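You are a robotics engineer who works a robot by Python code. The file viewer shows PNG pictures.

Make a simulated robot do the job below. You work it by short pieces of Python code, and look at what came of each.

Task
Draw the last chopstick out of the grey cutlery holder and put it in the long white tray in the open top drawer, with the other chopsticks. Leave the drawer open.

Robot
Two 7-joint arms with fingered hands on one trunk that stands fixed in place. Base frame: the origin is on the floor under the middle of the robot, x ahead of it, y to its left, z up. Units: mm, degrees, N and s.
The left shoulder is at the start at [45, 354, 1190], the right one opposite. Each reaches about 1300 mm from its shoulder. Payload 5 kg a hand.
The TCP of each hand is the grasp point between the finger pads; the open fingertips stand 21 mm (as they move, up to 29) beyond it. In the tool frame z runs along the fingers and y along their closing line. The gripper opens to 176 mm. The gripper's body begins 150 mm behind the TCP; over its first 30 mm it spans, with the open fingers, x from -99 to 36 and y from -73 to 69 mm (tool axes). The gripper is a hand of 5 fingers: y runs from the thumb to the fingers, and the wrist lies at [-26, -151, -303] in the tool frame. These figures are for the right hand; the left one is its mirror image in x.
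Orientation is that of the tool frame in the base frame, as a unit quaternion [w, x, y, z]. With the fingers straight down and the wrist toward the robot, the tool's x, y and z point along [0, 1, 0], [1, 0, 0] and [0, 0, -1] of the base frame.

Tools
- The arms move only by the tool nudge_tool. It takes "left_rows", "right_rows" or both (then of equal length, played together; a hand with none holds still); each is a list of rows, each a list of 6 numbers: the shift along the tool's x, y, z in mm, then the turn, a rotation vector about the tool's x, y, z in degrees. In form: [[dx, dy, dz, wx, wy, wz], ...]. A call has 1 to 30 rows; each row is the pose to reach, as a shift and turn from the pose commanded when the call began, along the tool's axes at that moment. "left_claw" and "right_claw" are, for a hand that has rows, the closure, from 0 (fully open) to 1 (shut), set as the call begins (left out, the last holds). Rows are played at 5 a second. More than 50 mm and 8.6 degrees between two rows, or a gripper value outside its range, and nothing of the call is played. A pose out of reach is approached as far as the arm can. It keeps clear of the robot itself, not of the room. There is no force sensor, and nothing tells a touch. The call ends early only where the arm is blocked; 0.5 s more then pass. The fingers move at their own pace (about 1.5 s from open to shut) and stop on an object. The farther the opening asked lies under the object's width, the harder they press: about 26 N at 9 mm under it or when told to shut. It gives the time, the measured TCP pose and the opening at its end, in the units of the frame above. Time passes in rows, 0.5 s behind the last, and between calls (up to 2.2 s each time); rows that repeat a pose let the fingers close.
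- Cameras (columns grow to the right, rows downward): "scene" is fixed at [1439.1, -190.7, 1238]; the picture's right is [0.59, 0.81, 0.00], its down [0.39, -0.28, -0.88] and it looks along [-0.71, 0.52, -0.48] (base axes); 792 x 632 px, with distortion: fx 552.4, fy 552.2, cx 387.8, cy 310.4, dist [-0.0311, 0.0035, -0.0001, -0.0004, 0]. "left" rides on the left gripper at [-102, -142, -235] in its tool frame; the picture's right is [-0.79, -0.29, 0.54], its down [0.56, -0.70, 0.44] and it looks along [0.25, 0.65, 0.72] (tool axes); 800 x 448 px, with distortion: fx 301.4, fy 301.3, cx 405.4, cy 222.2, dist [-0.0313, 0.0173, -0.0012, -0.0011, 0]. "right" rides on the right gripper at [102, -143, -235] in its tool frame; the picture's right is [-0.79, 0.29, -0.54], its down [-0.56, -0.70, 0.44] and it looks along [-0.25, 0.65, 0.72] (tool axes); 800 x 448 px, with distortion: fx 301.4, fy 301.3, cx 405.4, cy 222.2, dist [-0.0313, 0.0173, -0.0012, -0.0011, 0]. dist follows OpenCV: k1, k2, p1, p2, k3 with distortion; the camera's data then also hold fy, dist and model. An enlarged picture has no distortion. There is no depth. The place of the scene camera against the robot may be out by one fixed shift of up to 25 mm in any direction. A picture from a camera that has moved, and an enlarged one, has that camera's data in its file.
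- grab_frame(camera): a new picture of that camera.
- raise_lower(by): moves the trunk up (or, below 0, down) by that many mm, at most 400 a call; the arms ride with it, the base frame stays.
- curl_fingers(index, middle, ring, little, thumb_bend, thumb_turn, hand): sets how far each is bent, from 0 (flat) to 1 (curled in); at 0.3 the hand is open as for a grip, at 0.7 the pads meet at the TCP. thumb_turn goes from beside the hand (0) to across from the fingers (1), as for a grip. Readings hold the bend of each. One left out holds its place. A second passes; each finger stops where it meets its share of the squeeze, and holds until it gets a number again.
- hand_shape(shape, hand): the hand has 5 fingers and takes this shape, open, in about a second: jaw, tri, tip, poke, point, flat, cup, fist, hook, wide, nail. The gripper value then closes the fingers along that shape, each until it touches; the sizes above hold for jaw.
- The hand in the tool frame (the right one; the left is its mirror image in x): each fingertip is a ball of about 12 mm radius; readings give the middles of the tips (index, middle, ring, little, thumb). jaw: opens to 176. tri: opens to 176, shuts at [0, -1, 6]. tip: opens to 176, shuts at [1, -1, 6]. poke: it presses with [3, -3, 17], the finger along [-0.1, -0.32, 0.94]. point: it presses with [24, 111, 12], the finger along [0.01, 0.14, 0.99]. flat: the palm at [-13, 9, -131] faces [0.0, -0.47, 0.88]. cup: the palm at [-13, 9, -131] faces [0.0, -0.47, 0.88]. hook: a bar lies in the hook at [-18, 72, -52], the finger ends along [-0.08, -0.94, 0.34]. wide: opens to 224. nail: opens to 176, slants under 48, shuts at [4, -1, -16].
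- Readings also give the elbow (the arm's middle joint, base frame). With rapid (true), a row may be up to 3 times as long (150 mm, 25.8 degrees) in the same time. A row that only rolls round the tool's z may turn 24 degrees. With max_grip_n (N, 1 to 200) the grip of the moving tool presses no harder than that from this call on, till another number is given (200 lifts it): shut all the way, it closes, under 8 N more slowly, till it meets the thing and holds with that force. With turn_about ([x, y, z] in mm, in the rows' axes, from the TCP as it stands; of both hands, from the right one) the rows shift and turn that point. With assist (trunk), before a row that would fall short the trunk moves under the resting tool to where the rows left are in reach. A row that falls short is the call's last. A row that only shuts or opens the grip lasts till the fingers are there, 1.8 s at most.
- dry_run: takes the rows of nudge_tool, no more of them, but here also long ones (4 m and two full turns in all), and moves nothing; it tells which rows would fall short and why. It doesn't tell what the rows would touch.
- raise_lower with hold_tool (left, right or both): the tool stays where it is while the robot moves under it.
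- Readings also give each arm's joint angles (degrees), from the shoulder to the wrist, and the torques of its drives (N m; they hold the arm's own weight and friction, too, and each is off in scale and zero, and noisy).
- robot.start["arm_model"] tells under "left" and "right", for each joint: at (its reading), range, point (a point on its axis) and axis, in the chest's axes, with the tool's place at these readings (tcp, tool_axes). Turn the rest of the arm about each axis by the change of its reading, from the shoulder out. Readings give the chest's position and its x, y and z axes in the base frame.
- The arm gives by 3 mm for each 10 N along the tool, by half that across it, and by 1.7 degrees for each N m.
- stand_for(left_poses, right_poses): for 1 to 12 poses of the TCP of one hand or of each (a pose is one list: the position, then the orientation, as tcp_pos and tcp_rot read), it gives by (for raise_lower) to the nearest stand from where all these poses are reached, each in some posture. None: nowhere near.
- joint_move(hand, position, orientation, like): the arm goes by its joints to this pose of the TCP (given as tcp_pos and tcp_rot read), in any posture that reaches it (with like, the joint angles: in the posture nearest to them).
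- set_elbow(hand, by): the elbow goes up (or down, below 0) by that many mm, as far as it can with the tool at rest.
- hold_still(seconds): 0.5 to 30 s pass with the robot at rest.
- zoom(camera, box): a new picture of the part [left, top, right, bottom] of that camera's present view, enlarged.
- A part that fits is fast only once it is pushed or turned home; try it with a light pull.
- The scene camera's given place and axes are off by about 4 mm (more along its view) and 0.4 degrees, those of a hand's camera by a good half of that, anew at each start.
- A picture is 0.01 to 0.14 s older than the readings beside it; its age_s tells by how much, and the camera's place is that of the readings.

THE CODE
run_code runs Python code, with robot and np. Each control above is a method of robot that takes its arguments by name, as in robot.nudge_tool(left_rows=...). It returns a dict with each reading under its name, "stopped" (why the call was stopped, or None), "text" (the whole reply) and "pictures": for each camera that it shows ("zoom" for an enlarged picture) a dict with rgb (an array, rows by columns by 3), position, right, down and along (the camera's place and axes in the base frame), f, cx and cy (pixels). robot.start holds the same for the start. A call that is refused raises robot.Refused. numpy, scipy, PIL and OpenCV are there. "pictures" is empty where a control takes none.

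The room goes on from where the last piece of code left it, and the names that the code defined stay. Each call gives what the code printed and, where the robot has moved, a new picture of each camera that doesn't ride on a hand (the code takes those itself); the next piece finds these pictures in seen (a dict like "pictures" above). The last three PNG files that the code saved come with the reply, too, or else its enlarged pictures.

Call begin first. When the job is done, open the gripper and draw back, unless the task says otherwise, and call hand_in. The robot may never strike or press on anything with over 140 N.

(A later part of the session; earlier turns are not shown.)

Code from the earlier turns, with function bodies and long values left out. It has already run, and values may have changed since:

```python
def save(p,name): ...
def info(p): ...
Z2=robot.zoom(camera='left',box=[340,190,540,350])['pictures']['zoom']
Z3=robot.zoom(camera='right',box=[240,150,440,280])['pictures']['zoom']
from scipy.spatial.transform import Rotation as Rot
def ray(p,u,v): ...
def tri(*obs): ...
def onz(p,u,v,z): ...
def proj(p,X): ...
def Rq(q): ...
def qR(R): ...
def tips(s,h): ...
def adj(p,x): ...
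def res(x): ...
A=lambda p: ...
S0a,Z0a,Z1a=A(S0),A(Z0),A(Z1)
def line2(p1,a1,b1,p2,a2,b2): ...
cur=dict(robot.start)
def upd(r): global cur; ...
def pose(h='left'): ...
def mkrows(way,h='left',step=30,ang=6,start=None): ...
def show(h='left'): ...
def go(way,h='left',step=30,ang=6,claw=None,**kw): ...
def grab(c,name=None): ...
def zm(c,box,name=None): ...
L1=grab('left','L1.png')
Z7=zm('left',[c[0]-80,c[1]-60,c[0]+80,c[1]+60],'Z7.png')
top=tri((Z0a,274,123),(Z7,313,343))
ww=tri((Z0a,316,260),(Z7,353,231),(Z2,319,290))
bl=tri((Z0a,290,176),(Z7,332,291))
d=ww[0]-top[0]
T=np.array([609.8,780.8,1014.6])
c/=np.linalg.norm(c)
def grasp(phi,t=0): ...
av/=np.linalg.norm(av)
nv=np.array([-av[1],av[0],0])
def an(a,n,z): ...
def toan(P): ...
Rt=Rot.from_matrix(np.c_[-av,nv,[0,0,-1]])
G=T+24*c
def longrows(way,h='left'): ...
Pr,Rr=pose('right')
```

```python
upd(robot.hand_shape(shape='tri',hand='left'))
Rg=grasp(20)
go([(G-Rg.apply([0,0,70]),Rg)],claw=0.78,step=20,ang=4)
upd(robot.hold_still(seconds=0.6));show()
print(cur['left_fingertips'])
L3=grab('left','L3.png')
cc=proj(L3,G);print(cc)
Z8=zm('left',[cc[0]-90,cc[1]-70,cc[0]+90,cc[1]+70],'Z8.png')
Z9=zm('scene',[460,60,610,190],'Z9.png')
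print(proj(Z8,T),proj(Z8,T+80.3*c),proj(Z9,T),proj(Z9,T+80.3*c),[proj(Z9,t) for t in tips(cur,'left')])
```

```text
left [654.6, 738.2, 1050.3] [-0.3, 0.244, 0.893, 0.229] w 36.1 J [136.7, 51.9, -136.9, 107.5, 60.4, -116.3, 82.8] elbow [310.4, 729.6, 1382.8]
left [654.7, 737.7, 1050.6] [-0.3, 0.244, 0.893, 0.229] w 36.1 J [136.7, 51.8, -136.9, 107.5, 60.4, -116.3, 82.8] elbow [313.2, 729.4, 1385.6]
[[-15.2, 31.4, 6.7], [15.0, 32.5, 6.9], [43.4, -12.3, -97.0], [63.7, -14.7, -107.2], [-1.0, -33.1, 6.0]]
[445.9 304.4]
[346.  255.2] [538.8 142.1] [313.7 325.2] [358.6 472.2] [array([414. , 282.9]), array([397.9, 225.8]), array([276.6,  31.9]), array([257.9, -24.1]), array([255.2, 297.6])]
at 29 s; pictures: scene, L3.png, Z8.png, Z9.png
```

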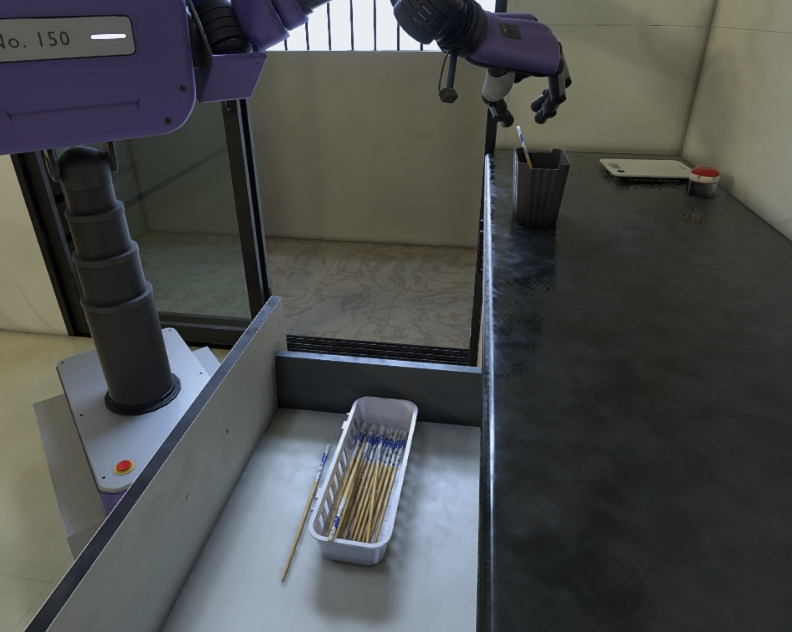

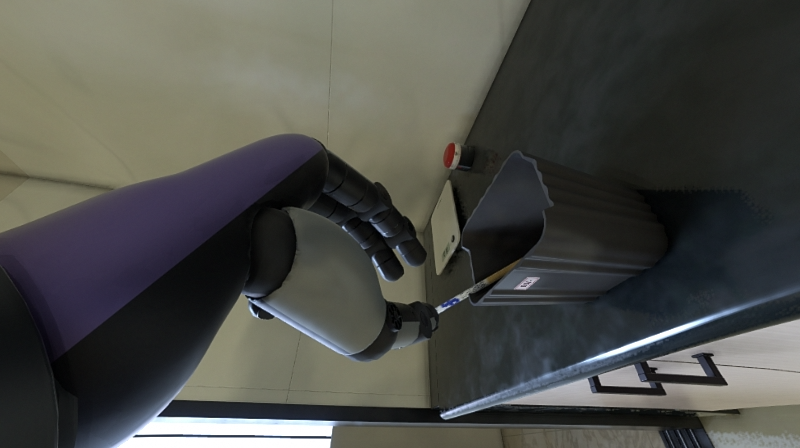

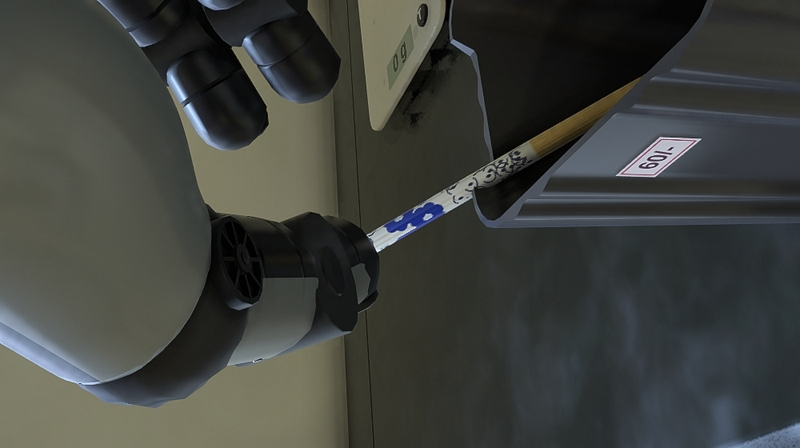

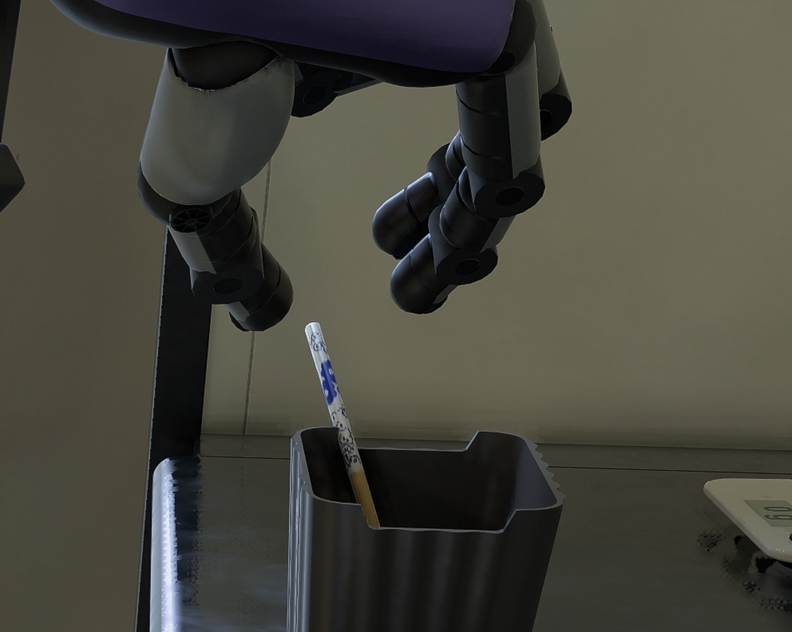

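```python
ww=tri((Z9,358,472),(Z7,353,231),(Z2,319,290),(Z8,531,148));bl=tri((Z9,329,382),(Z7,332,291),(Z8,414,218));print(ww,bl)
print(tri((Z7,353,231),(Z2,319,290),(Z8,531,148)),tri((Z7,332,291),(Z8,414,218)))
print(line2(Z7,(313,343),(403,96),Z8,(372,243),(630,90)))
Rg=grasp(30)
go([(G-Rg.apply([0,0,45]),Rg)],step=8,ang=2)
upd(robot.hold_still(seconds=0.6));show()
P,R=pose();print('G in tool',R.inv().apply(G-P).round(1),'c',R.inv().apply(c).round(3))
```

```text
(array([664.9, 756.6, 963.8]), [1.4, 1.1, 0.5, 1.7]) (array([631.5, 769.9, 995.5]), [1.2, 1.2, 1.5])
(array([664.3, 755.9, 965.4]), [1.2, 0.7, 0.6]) (array([631.2, 769.5, 996.9]), [1.0, 1.0])
[array([ 616.4,  784.5, 1001. ]), array([769.9, 713.5, 864.6])]
left [642.6, 741.9, 1028.1] [-0.277, 0.272, 0.869, 0.305] w 36.1 J [136.8, 53.4, -141.6, 116.6, 50.9, -116.6, 87.6] elbow [303.1, 738.3, 1377.4]
left [643.2, 741.7, 1028.2] [-0.277, 0.273, 0.869, 0.306] w 36.1 J [136.8, 53.4, -141.6, 116.7, 50.8, -116.6, 87.5] elbow [303.0, 739.5, 1376.5]
G in tool [ 2.4 -0.7 46.2] c [-1.     0.003  0.002]
at 31 s; pictures: scene
```

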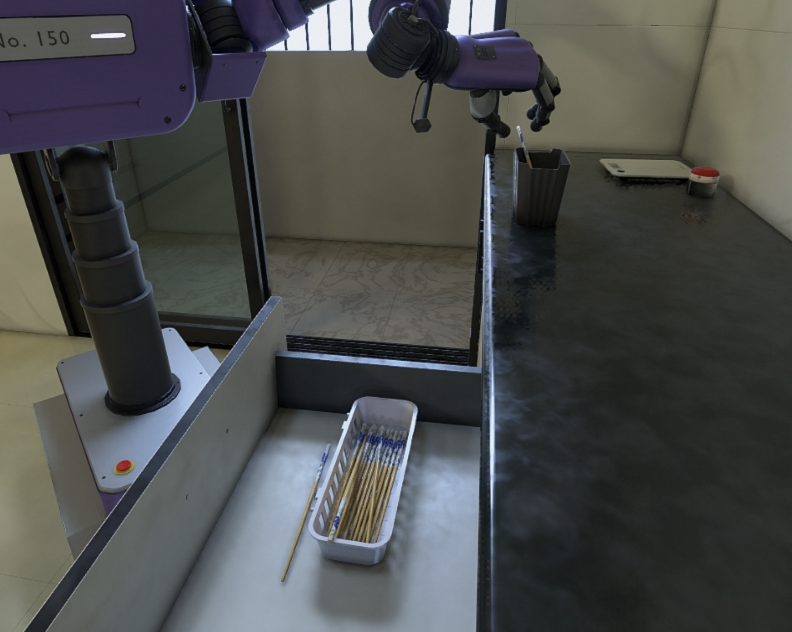

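```python
G=np.array([626.3,773.3,1000.0])
Pg=G-Rg.apply([0,0,2.5])
print(robot.dry_run(left_rows=mkrows([(Pg,Rg),(Pg-30*c+[0,0,15],Rg),(Pg-50*c+[0,0,170],Rg)],step=15))['text'])
go([(Pg,Rg)],step=6,ang=2)
upd(robot.hold_still(seconds=0.6));show()
P,R=pose();print('G in tool',R.inv().apply(G-P).round(1),'c',R.inv().apply(c).round(3),cur['left_fingertips'])
L4=grab('left')
cc=proj(L4,G);print(cc)
Z10=zm('left',[cc[0]-70,cc[1]-50,cc[0]+90,cc[1]+50],'Z10.png')
Z11=zm('scene',[470,90,590,190],'Z11.png')
print(proj(Z10,T),proj(Z10,G),proj(Z10,T+80.3*c),[proj(Z10,t) for t in tips(cur,'left')])
```

```text
left hand would fall short: row 9, 10, 11, 12, 13, 14, 15, 16, 17, 18 (row 9: joint 3, 6 at its end (1 is at the shoulder); short by 8.0 mm and 1.0 degrees; another posture of the arm reaches the last pose; with assist the robot looks for a place from which the rows are in reach)
left fingertips at the last pose, as now bent (base frame): [[619.0, 808.0, 1201.0], [599.0, 818.0, 1221.0], [584.0, 726.0, 1292.0], [572.0, 723.0, 1311.0], [568.0, 769.0, 1187.0]]
left [625.9, 773.0, 1002.9] [-0.278, 0.27, 0.87, 0.305] w 36.1 J [137.4, 56.8, -144.9, 118.0, 47.6, -115.2, 87.9] elbow [283.8, 759.7, 1365.2]
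left [625.9, 772.6, 1002.5] [-0.278, 0.27, 0.87, 0.305] w 36.1 J [137.3, 56.8, -144.9, 118.0, 47.6, -115.2, 87.9] elbow [279.8, 763.0, 1359.4]
G in tool [-1.7 -0.2  2. ] c [-1.    -0.002 -0.   ] [[-15.2, 31.4, 6.7], [15.0, 32.5, 6.9], [43.4, -12.3, -97.0], [63.7, -14.7, -107.2], [-1.0, -33.1, 6.0]]
[413.7 286. ]
[274.9 276.4] [357.4 222.1] [581.2  83.1] [array([372.7,  83.6]), array([269.7, 147.9]), array([-150. ,  246.6]), array([-286.9,  304.3]), array([414.9, 366.4])]
at 34 s; pictures: scene, Z10.png, Z11.png
```

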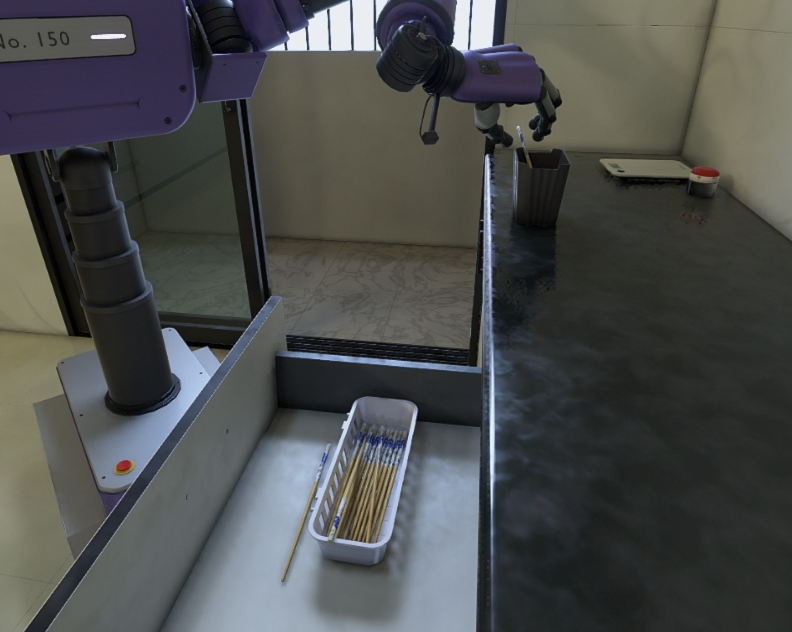

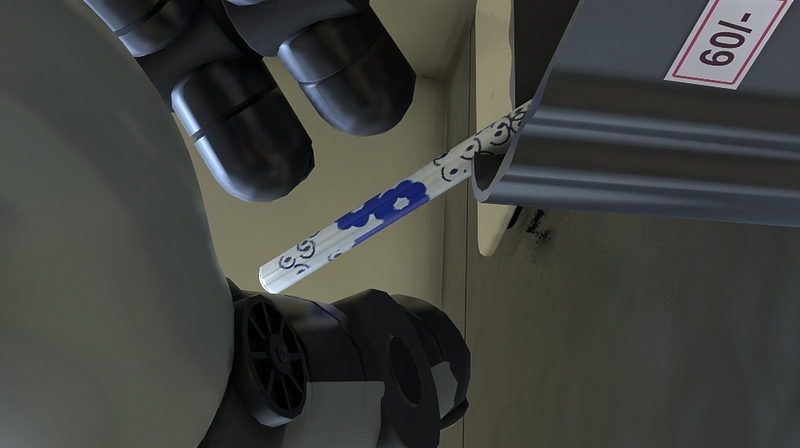

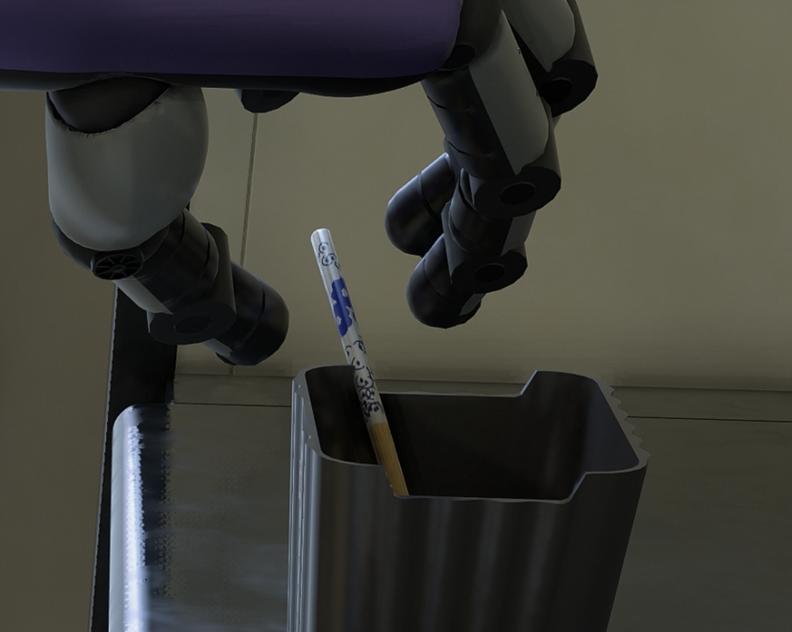

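```python
P,R=pose()
def rz(d):return Rot.from_euler('z',d,degrees=True)
cands={
'up':[(P+[0,0,170],R)],
'up_roll15':[(P+[0,0,20]-10*c,R),(P+[0,0,170]-10*c,grasp(15))],
'up_roll0':[(P+[0,0,20]-10*c,R),(P+[0,0,170]-10*c,grasp(0))],
'up_roll45':[(P+[0,0,20]-10*c,R),(P+[0,0,170]-10*c,grasp(45))],
'up_pitch':[(P+[0,0,20]-10*c,R),(P+[0,0,140]-20*c,R*Rot.from_euler('y',15,degrees=True))],
'along':[(P-200*c+[0,0,20],R)],
'along_roll':[(P-200*c+[0,0,20],grasp(5))],
}
for k,w in cands.items():
    print(k,robot.dry_run(left_rows=mkrows(w,step=15,ang=3))['text'].split('\n')[0])
print((R*Rot.from_euler('y',15,degrees=True)).apply([-1,0,0]))
```

```text
up every row is in reach
up_roll15 every row is in reach
up_roll0 every row is in reach
up_roll45 left hand would fall short: row 6, 7, 8, 9, 10, 11, 12 (row 6: joint 3, 6 at its end (1 is at the shoulder); short by 15.0 mm and 2.0 degrees; another posture of the arm reaches the last pose; with assist the robot looks for a place from which the rows are in reach)
up_pitch left hand would fall short: row 5, 6, 7, 8, 9, 10, 11 (row 5: joint 3, 6 at its end (1 is at the shoulder); short by 14.0 mm and 2.0 degrees; another posture of the arm reaches the last pose; with assist the robot looks for a place from which the rows are in reach)
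along left hand would fall short: row 4, 5, 6, 7, 8, 9, 10, 11, 12, 13, 14, 15 (row 4: joint 3, 6 at its end (1 is at the shoulder); short by 16.0 mm and 0.0 degrees; another posture of the arm reaches the last pose; with assist the robot looks for a place from which the rows are in reach)
along_roll left hand would fall short: row 6, 7, 8, 9, 10, 11, 12, 13, 14, 15 (row 6: joint 3, 6 at its end (1 is at the shoulder); short by 14.0 mm and 1.0 degrees; another posture of the arm reaches the last pose; with assist the robot looks for a place from which the rows are in reach)
[ 0.59326479 -0.11376867 -0.79692759]
at 34 s; pictures: scene
```

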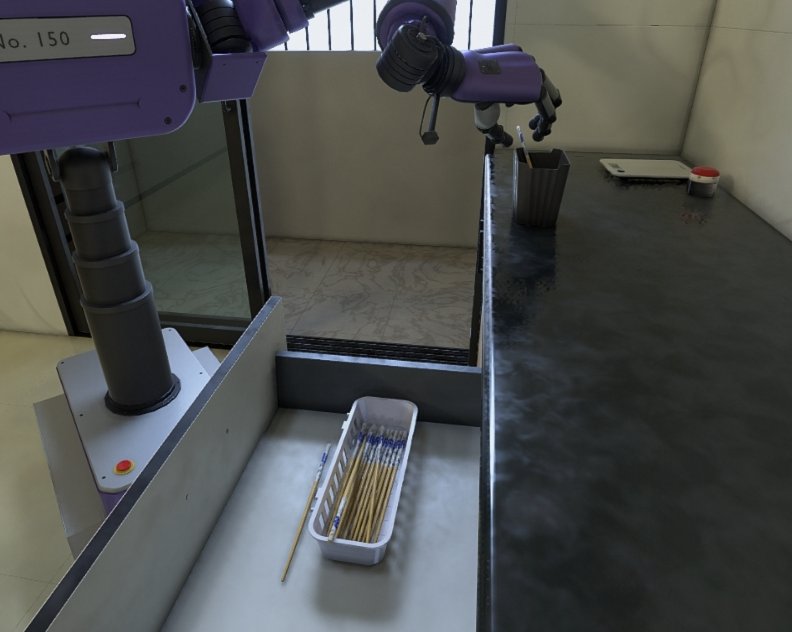

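```python
upd(robot.nudge_tool(left_rows=[[0]*6]*3,left_claw=0.88,max_grip_n=12));print(cur['left_width'],cur['left_fingertips'])
upd(robot.nudge_tool(left_rows=[[0]*6]*8,left_claw=1.0,max_grip_n=12));show();print(cur['left_fingertips'],cur['left_bend'])
Z12=zm('left',[cc[0]-70,cc[1]-50,cc[0]+90,cc[1]+50],'Z12.png')
Z13=zm('scene',[470,90,590,190],'Z13.png')
```

```text
19.1 [[-14.7, 22.2, 6.5], [14.8, 23.1, 7.5], [44.0, -12.6, -96.7], [63.6, -14.0, -109.4], [-0.4, -23.0, 5.1]]
left [625.9, 772.6, 1002.5] [-0.278, 0.27, 0.87, 0.305] w 1.0 J [137.4, 56.8, -144.9, 118.0, 47.6, -115.2, 87.9] elbow [281.7, 760.3, 1361.8]
[[-14.7, 11.0, 6.4], [16.2, 12.0, 7.3], [44.2, -7.8, -114.4], [64.7, -9.4, -122.7], [-0.8, -15.3, 4.8]] [0.7, 0.7, 1.0, 1.0, 0.69, 1.0]
at 38 s; pictures: scene, Z12.png, Z13.png
```

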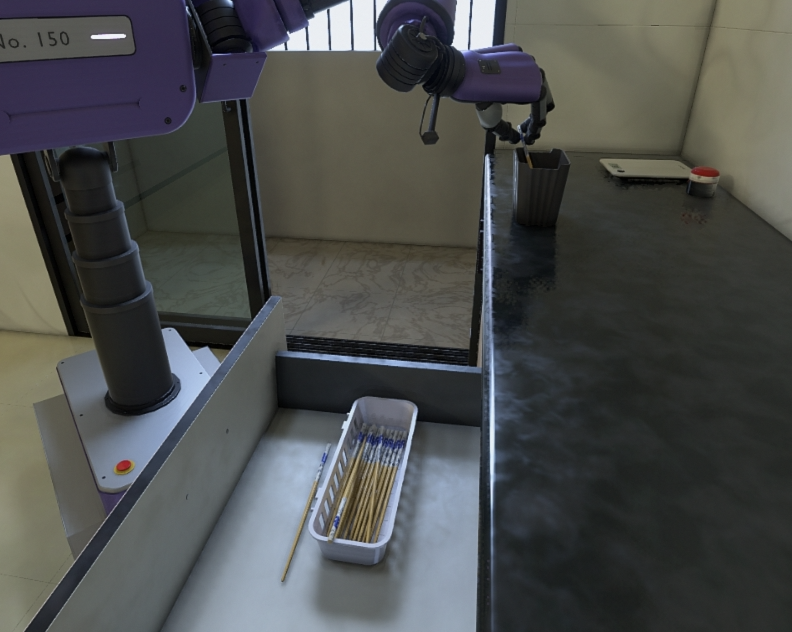

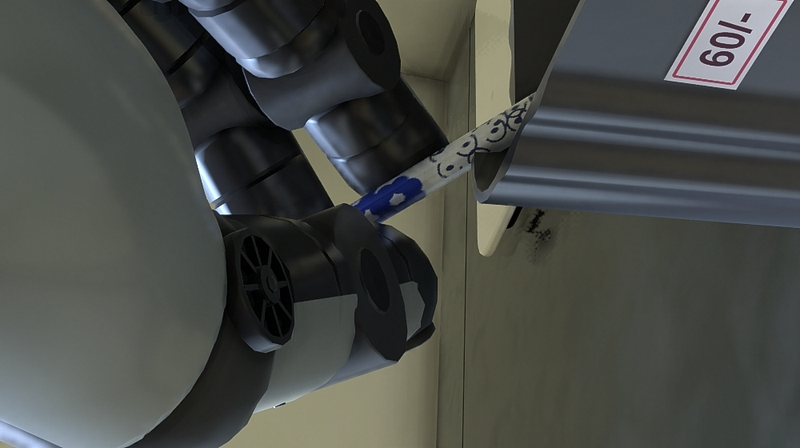

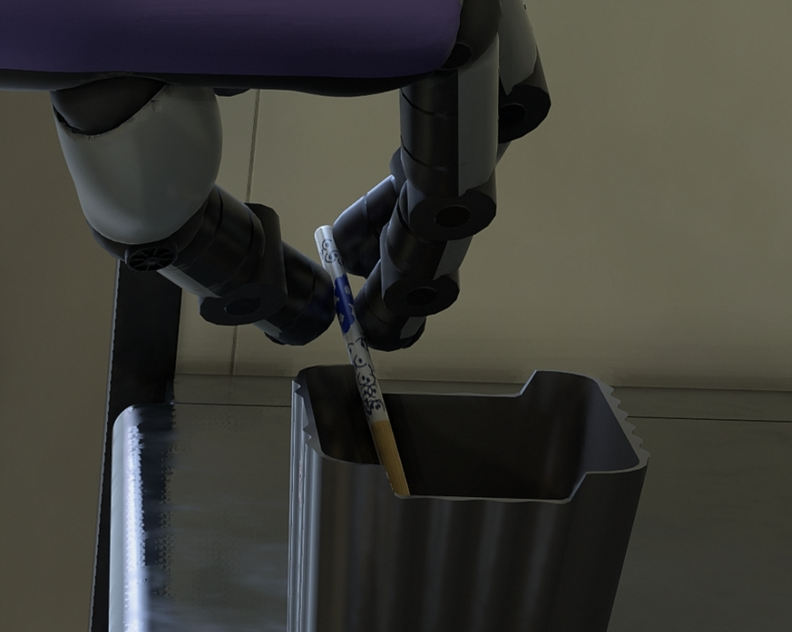

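```python
P,R=pose();Pgr,Rgr=P,R
go([(P+[0,0,15]-10*c,R),(P+[0,0,45]-12*c,grasp(26))],step=6,ang=1.5)
print(cur['left_fingertips'])
grab('left','L5.png')
Z14=zm('scene',[450,60,630,240],'Z14.png')
```

```text
left [617.9, 774.7, 1054.1] [-0.286, 0.26, 0.88, 0.275] w 0.9 J [142.1, 58.3, -142.3, 116.3, 51.8, -116.9, 81.9] elbow [259.2, 763.0, 1373.8]
[[-15.3, 11.9, 7.5], [16.2, 12.0, 7.3], [44.2, -7.8, -114.4], [64.7, -9.4, -122.7], [-0.8, -15.3, 4.8]]
at 40 s; pictures: scene, L5.png, Z14.png
```

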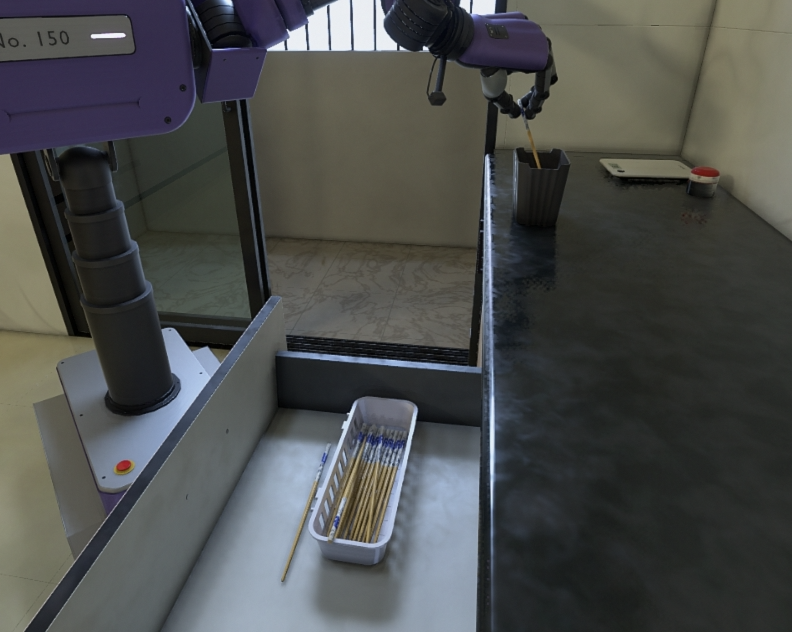

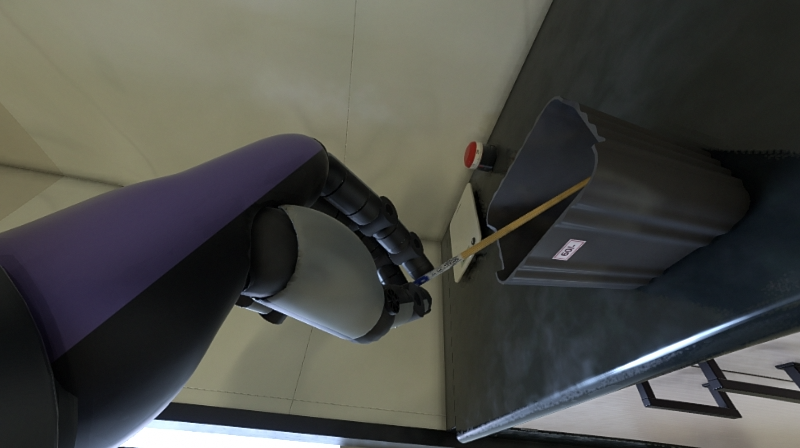

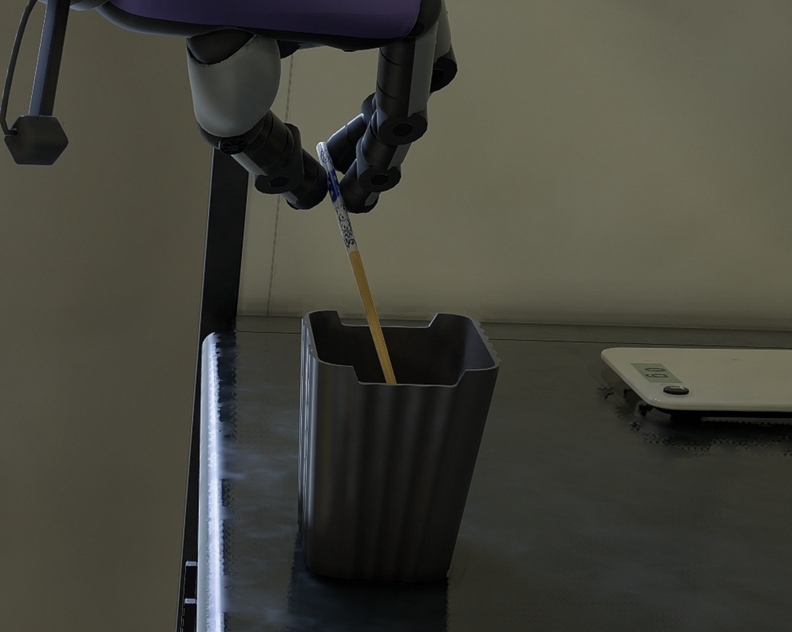

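```python
w=[(Pgr+[0,0,185]-14*c,grasp(12))]
print(robot.dry_run(left_rows=mkrows(w,step=10,ang=2))['text'])
go(w,step=10,ang=2)
upd(robot.hold_still(seconds=0.5))
print(cur['left_fingertips'])
L6=grab('left','L6.png')
Z15=zm('scene',[450,0,650,200],'Z15.png')
Z16=zm('left',[390,110,710,320],'Z16.png')
```

```text
every row is in reach
left fingertips at the last pose, as now bent (base frame): [[630.0, 786.0, 1184.0], [609.0, 795.0, 1203.0], [639.0, 733.0, 1310.0], [628.0, 735.0, 1329.0], [606.0, 767.0, 1191.0]]
left [615.8, 780.0, 1196.4] [-0.32, 0.225, 0.906, 0.165] w 0.4 J [155.0, 51.2, -144.1, 100.1, 70.4, -116.5, 68.0] elbow [237.5, 731.3, 1455.6]
[[-15.0, 11.3, 7.1], [15.6, 13.0, 7.2], [44.2, -7.8, -114.4], [64.7, -9.4, -122.7], [-0.8, -15.3, 4.8]]
at 44 s; pictures: scene, L6.png, Z15.png, Z16.png
```

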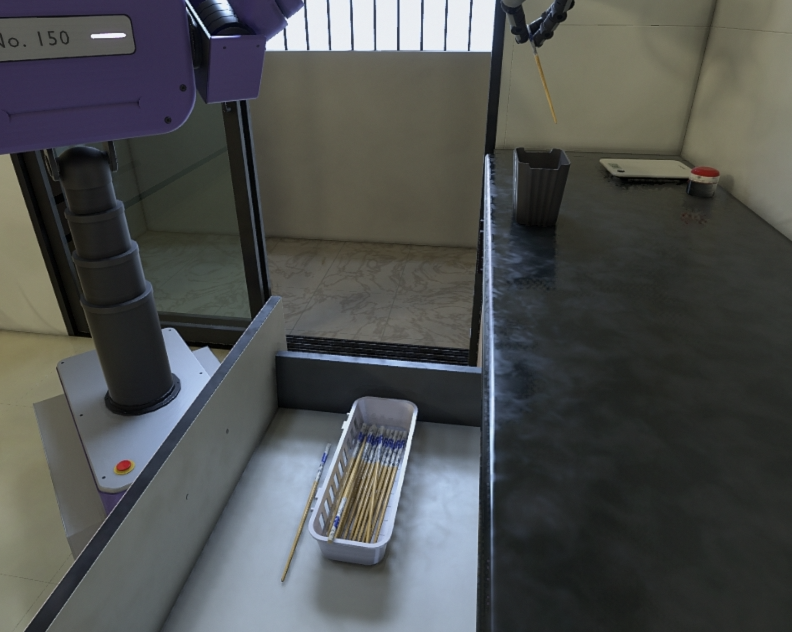

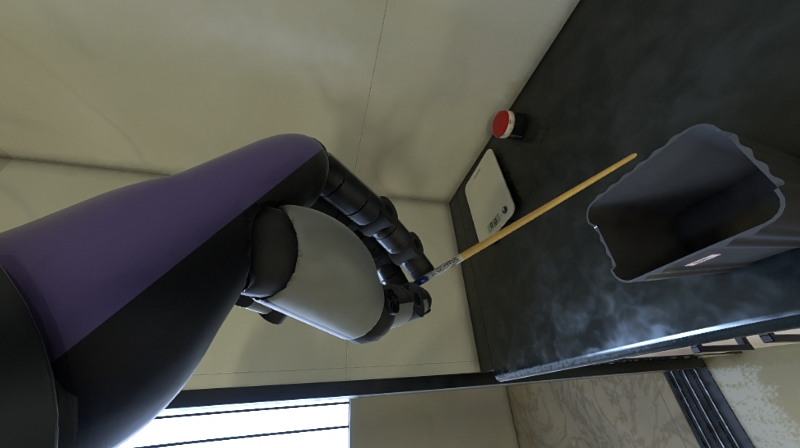

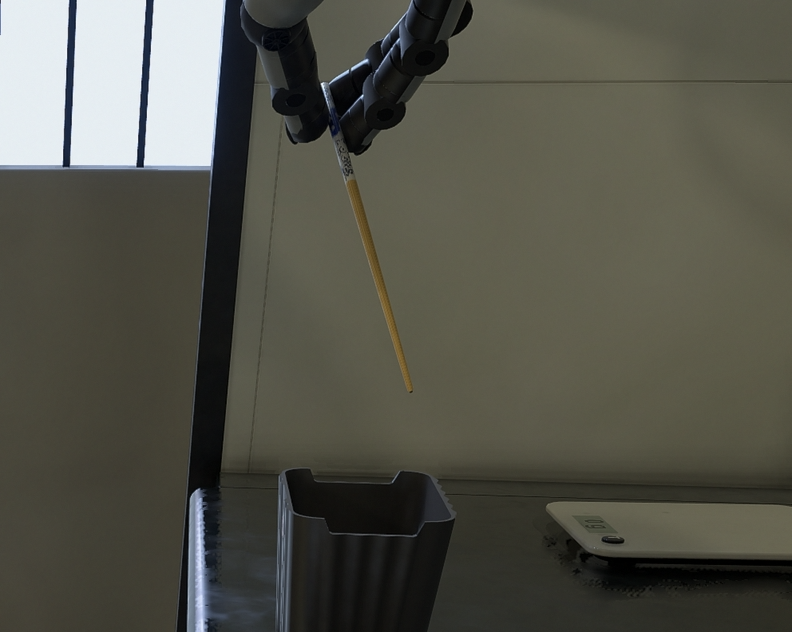

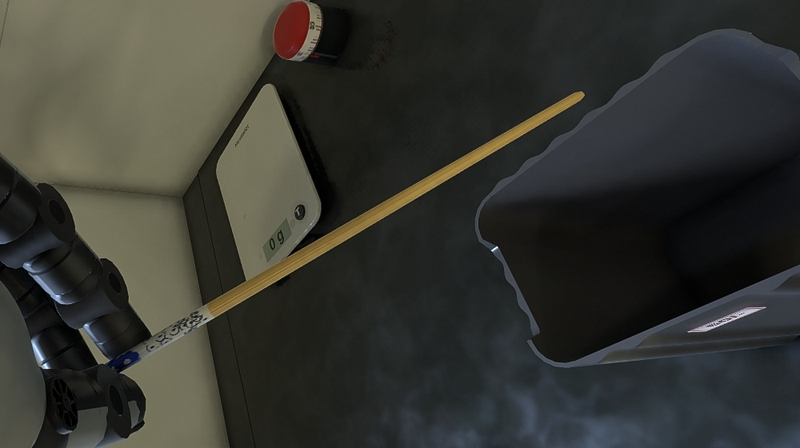

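```python
P,R=pose()
tp=tri((Z15,410,392),(Z16,583,95));w2=tri((Z15,351,180),(Z16,208,313));print(tp,w2)
tipT=R.inv().apply(tp[0]-P);wwT=R.inv().apply(w2[0]-P);print(tipT.round(1),wwT.round(1),np.linalg.norm(tipT-wwT))
w=[(an(250,860,1180),Rt),(an(495,785,1020),Rt)]
rows=mkrows(w,step=28,ang=4);print(len(rows))
print(robot.dry_run(left_rows=longrows(w+[(an(495,785,680),Rt)]))['text'])
print(robot.dry_run(left_rows=rows)['text'])
```

```text
(array([ 761.3,  712.4, 1049.7]), [0.6, 0.6]) (array([ 653. ,  763.7, 1158.7]), [0.9, 0.9])
[-217.3   -5.1    5.1] [-55.4  -0.2   1.7] 161.9925306920044
25
every row is in reach
left fingertips at the last pose, as now bent (base frame): [[923.0, 209.0, 676.0], [903.0, 231.0, 676.0], [867.0, 237.0, 798.0], [852.0, 251.0, 806.0], [894.0, 201.0, 678.0]]
every row is in reach
left fingertips at the last pose, as now bent (base frame): [[923.0, 210.0, 1016.0], [903.0, 232.0, 1016.0], [867.0, 238.0, 1138.0], [851.0, 252.0, 1146.0], [894.0, 202.0, 1018.0]]
at 44 s; pictures: scene
```

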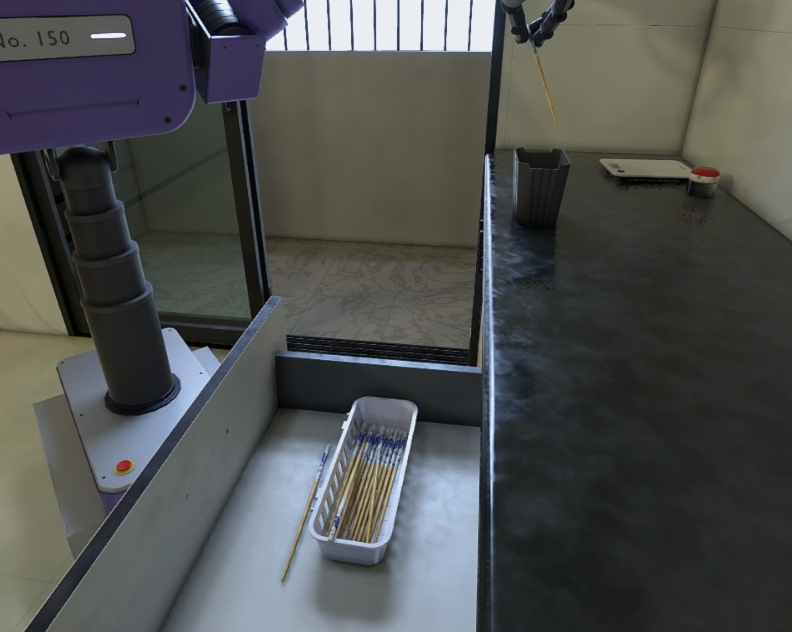

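```python
go([(an(250,860,1180),Rt)],step=20,ang=3)
print(cur['left_fingertips'])
go([(an(495,785,1000),Rt),(an(495,785,900),Rt)],step=20,ang=3)
upd(robot.hold_still(seconds=0.5))
print(cur['left_fingertips'])
L7=grab('left','L7.png')
R2=grab('right','R2.png')
```

```text
left [782.2, 437.1, 1183.5] [-0.003, 0.376, 0.926, 0.004] w 0.9 J [144.8, 43.3, -120.0, 101.5, 86.5, -93.2, 93.6] elbow [311.4, 672.9, 1473.7]
[[-15.0, 11.3, 7.1], [15.3, 11.5, 6.7], [44.2, -7.8, -114.4], [64.7, -9.4, -122.7], [-0.8, -15.3, 4.8]]
left [903.2, 213.4, 903.0] [0.004, 0.377, 0.926, -0.003] w 0.6 J [119.6, 17.4, -122.8, 86.4, 79.0, -79.6, 113.8] elbow [497.8, 475.0, 1370.5]
[[-15.0, 11.3, 7.1], [15.3, 11.5, 6.7], [44.2, -7.8, -114.4], [64.7, -9.4, -122.7], [-0.8, -15.3, 4.8]]
at 54 s; pictures: scene, L7.png, R2.png
```

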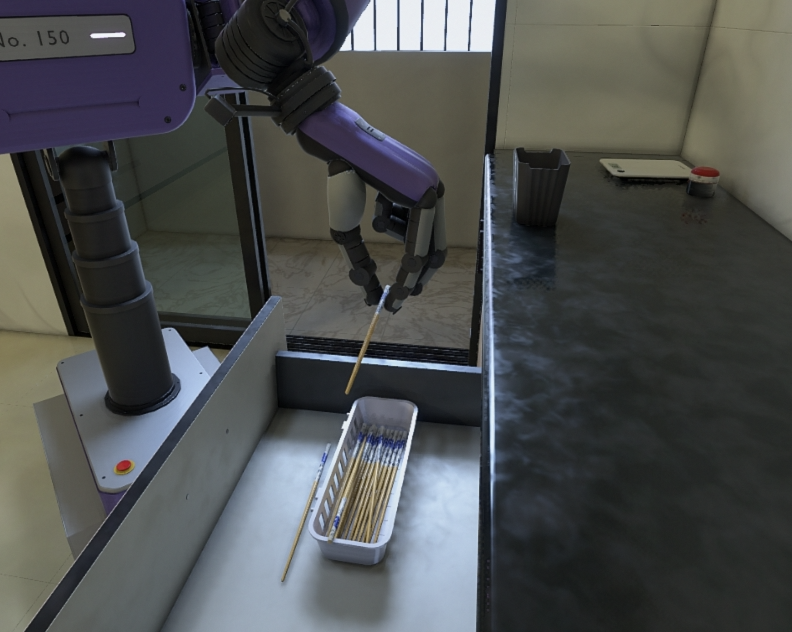

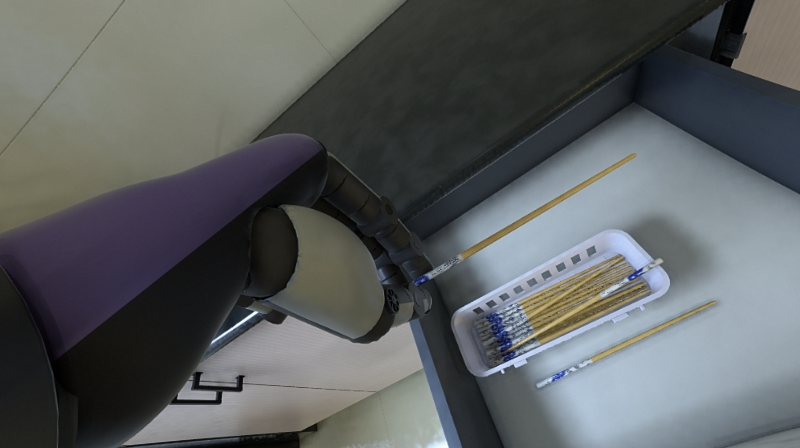

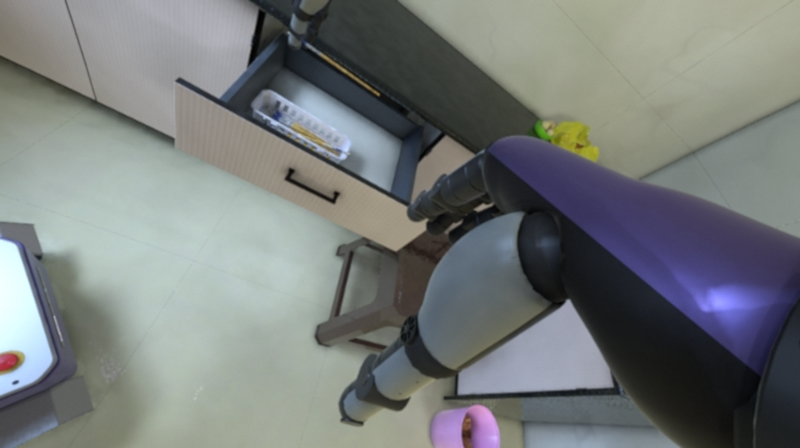

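```python
Z17=zm('left',[420,215,720,395],'Z17.png')
Z18=zm('scene',[270,340,490,580],'Z18.png')
```

```text
at 54 s; pictures: Z17.png, Z18.png
```

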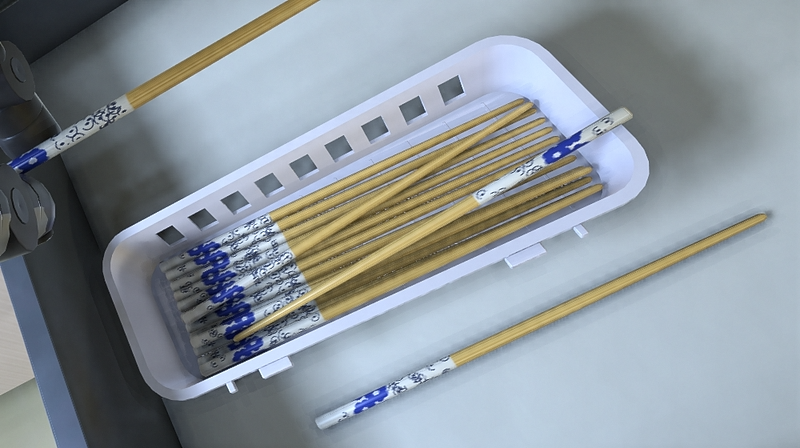

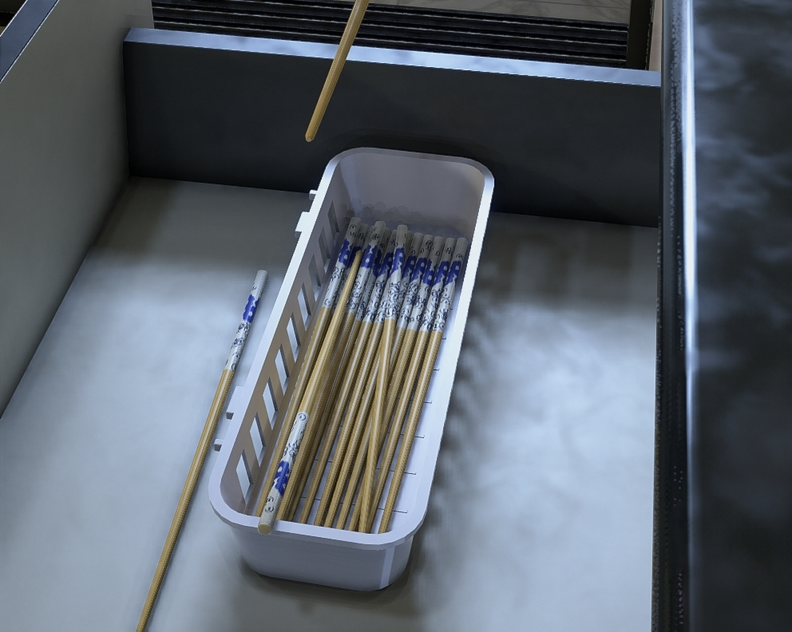

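```python
def t2(nm,*o):
    X,e=tri(*o);print(nm,toan(X),e);return X
t2('stray top',(Z17,318,424),(Z18,263,272),(Z3,291,347))
t2('stray ww',(Z17,453,361),(Z18,229,370),(Z3,399,328))
t2('lean top',(Z17,629,115),(Z18,264,529),(Z3,557,210))
t2('lean ww',(Z17,476,202),(Z18,303,413))
t2('lean tip',(Z17,235,338),(Z18,359,252))
t2('tab',(Z17,275,369),(Z18,303,221))
t2('far chop top',(Z17,160,267),(Z18,463,240))
t2('far chop ww',(Z17,270,216),(Z18,436,332))
t2('diag chop ww',(Z17,297,265),(Z18,390,320))
for z in(682,):
    print('rim inner',[toan(onz(Z17,u,v,z))[:2].tolist() for u,v in[(112,272),(146,368),(135,235),(480,48),(540,55),(635,160),(600,200),(200,383)]])
    print('rim inner s',[toan(onz(Z18,u,v,z))[:2].tolist() for u,v in[(360,152),(460,160),(486,185),(415,515),(380,536),(250,517),(220,485),(332,172)]])
print('wall top',[toan(x) for x in line2(Z18,(125,41),(660,85),L7,(418,320),(462,446))])
print('wall floor',toan(onz(Z18,130,177,631)),toan(onz(Z18,655,226,631)),toan(onz(L7,500,446,631)))
P,R=pose();print(toan(P))
t2('held tip',(Z18,309,139),(L7,636,155));print(toan(P+R.apply(tipT)))
```

```text
stray top [516.  696.7 636.4] [1.9, 1.1, 1.2]
stray ww [596.5 696.9 636.7] [1.7, 0.7, 1.5]
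lean top [733.7 753.8 686. ] [1.5, 1.1, 1.7]
lean ww [652.  753.7 671. ] [0.1, 0.1]
lean tip [495.8 753.3 641. ] [1.4, 1.4]
tab [514.5 723.3 677.1] [0.4, 0.4]
far chop top [471.1 814.4 637. ] [1.5, 1.5]
far chop ww [552.5 808.9 638.1] [1.2, 1.2]
diag chop ww [549.4 778.3 638. ] [2.3, 2.3]
rim inner [[451.3, 812.1], [447.2, 752.7], [475.6, 825.7], [705.6, 820.9], [724.9, 801.3], [720.1, 735.2], [695.8, 726.5], [473.5, 732.9]]
rim inner s [[451.5, 745.3], [450.6, 808.3], [472.3, 827.0], [713.3, 821.2], [726.8, 807.2], [725.4, 746.0], [710.1, 727.3], [473.4, 732.0]]
wall top [array([413.8, 584. , 725.5]), array([412.7, 927.9, 724. ])]
wall floor [435.4 584.3 631. ] [435.1 931.5 631. ] [426.9 651.8 631. ]
[496.6 783.5 903.1]
held tip [714.3 780.8 894.3] [0.5, 0.5]
[713.9 778.5 899.7]
at 54 s; pictures: none, as the robot has not moved
```

```python
Rp=Rt*Rot.from_euler('y',2.5,degrees=True)
go([(an(492,782,760),Rp)],step=14)
go([(an(492,782,712),Rp)],step=7)
upd(robot.hold_still(seconds=0.5))
P,R=pose();print(toan(P),toan(P+R.apply(tipT)),[toan(t).tolist() for t in tips(cur,'left')])
L8=grab('left','L8.png')
Z19=zm('scene',[270,300,490,580],'Z19.png')
Z20=zm('right',[210,20,400,180],'Z20.png')
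```

```text
left [896.6, 214.6, 757.8] [-0.019, 0.378, 0.926, 0.004] w 0.6 J [108.4, 15.3, -123.8, 82.8, 71.6, -77.8, 117.3] elbow [527.7, 457.0, 1275.1]
left [900.3, 213.5, 713.5] [-0.02, 0.377, 0.926, 0.009] w 0.6 J [104.9, 14.0, -124.6, 80.4, 69.3, -76.4, 118.4] elbow [532.7, 448.1, 1246.0]
[494.  783.6 713.3] [710.8 778.7 698.3] [[508.6, 794.9, 705.6], [478.4, 795.1, 707.4], [455.0, 775.2, 829.5], [434.9, 773.5, 838.8], [494.6, 768.3, 708.4]]
at 59 s; pictures: scene, L8.png, Z19.png, Z20.png
```

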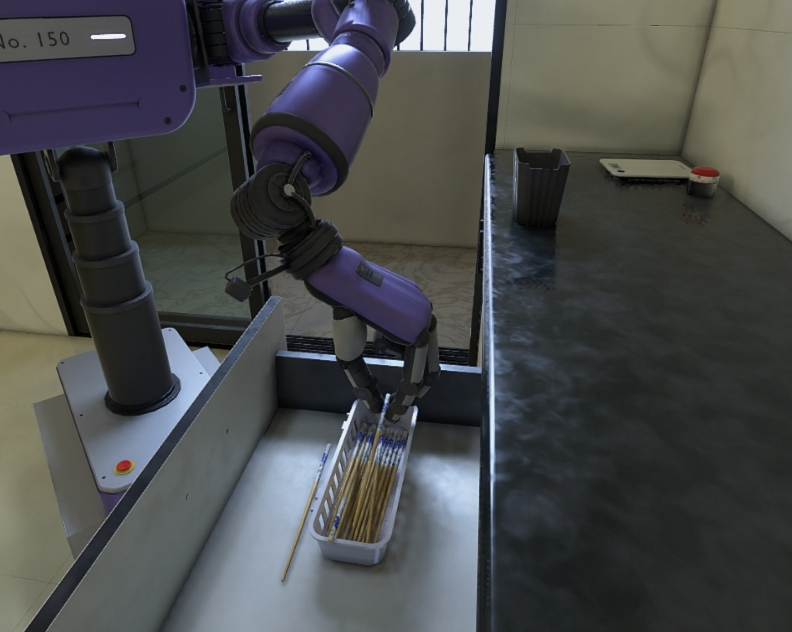

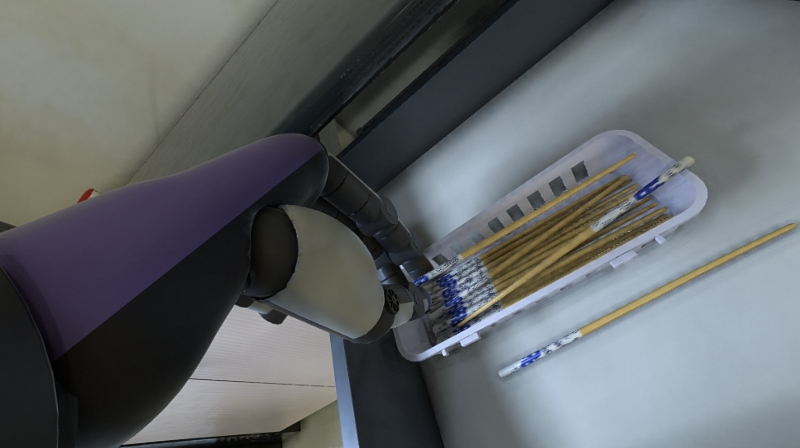

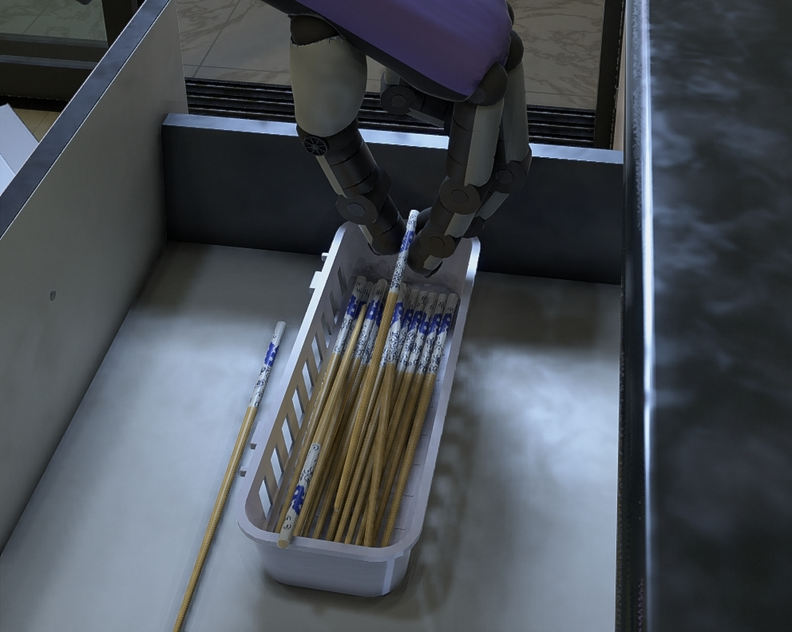

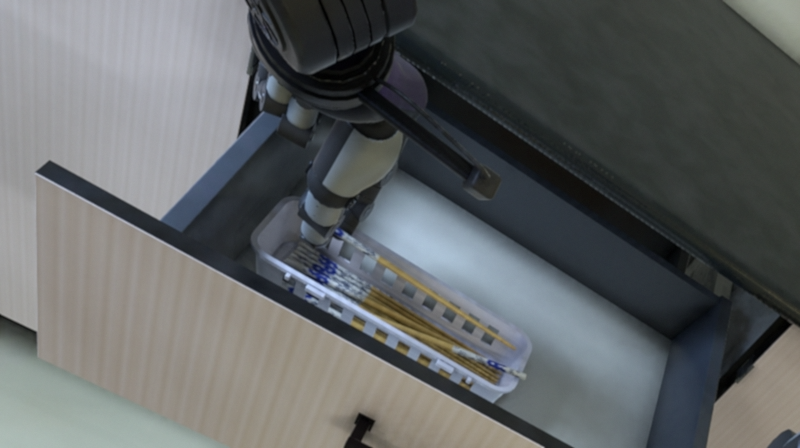

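```python
t2('held tip',(Z19,336,511),(L8,636,155),(Z20,513,349))
for nm,(u,v),a in(('little',(277,114),425),('little',(277,114),415),('ring',(300,143),448)):
    o,d=ray(Z20,u,v);t=(a-o@av)/(d@av);print(nm,toan(o+t*d))
t2('ring knuckle',(Z20,298,130),(Z19,510,178))
go([(an(492,782,690),Rp)],step=5)
upd(robot.hold_still(seconds=0.5))
P,R=pose();print(toan(P),toan(P+R.apply(tipT)))
Z21=zm('scene',[300,320,480,580],'Z21.png')
Z22=zm('right',[230,40,380,170],'Z22.png')
```

```text
held tip [711.1 780.8 692.8] [3.1, 1.5, 4.2]
little [425.  816.2 773.2]
little [415.  853.2 744.9]
ring [448.  822.  753.9]
ring knuckle [440.1 853.3 732.1] [9.1, 9.1]
left [898.1, 215.7, 689.3] [-0.021, 0.377, 0.926, 0.008] w 0.7 J [103.1, 13.5, -125.4, 79.5, 68.3, -75.4, 119.3] elbow [536.3, 440.8, 1233.9]
[491.3 782.1 689.2] [708.2 777.2 674.1]
at 61 s; pictures: scene, Z21.png, Z22.png
```

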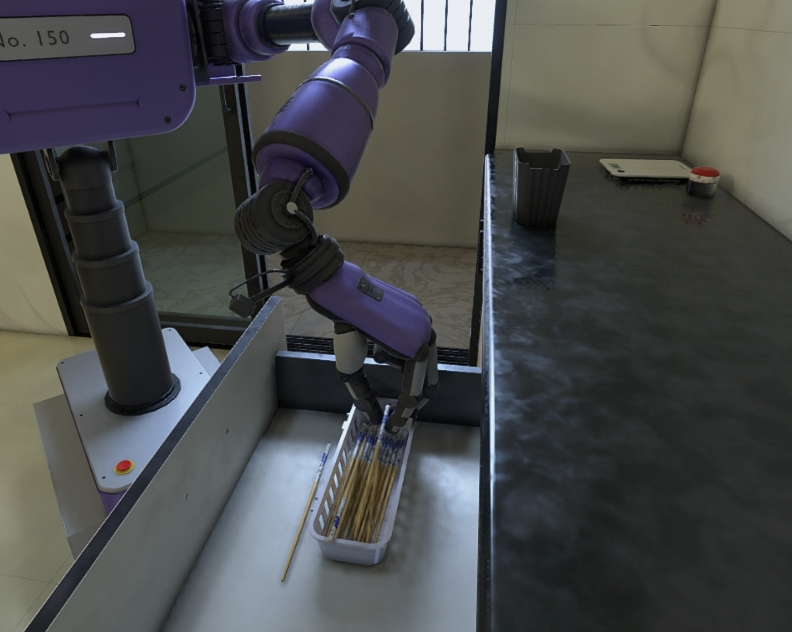

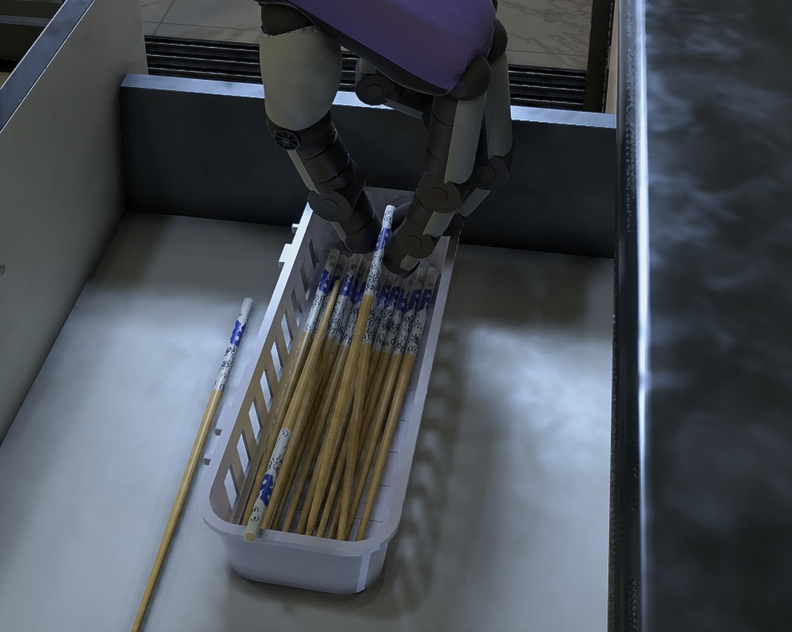

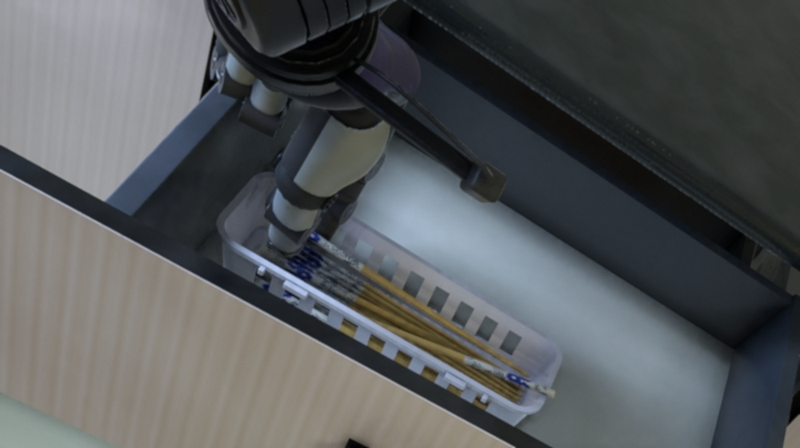

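```python
go([(an(492,782,671),Rp)],step=4)
upd(robot.hold_still(seconds=0.5))
P,R=pose();print(toan(P),toan(P+R.apply(tipT)),cur['left_joint torques'])
Z23=zm('scene',[300,340,480,580],'Z23.png')
Z24=zm('left',[380,100,780,380],'Z24.png')
```

```text
left [899.4, 214.5, 673.1] [-0.021, 0.376, 0.926, 0.008] w 0.5 J [100.4, 14.0, -123.2, 78.6, 65.7, -76.6, 119.1] elbow [538.0, 444.5, 1212.5]
[493.2 782.2 673. ] [710.1 777.7 658.3] [41.65, 1.96, 20.74, 2.27, -5.14, -1.89, 0.07]
at 63 s; pictures: scene, Z23.png, Z24.png
```

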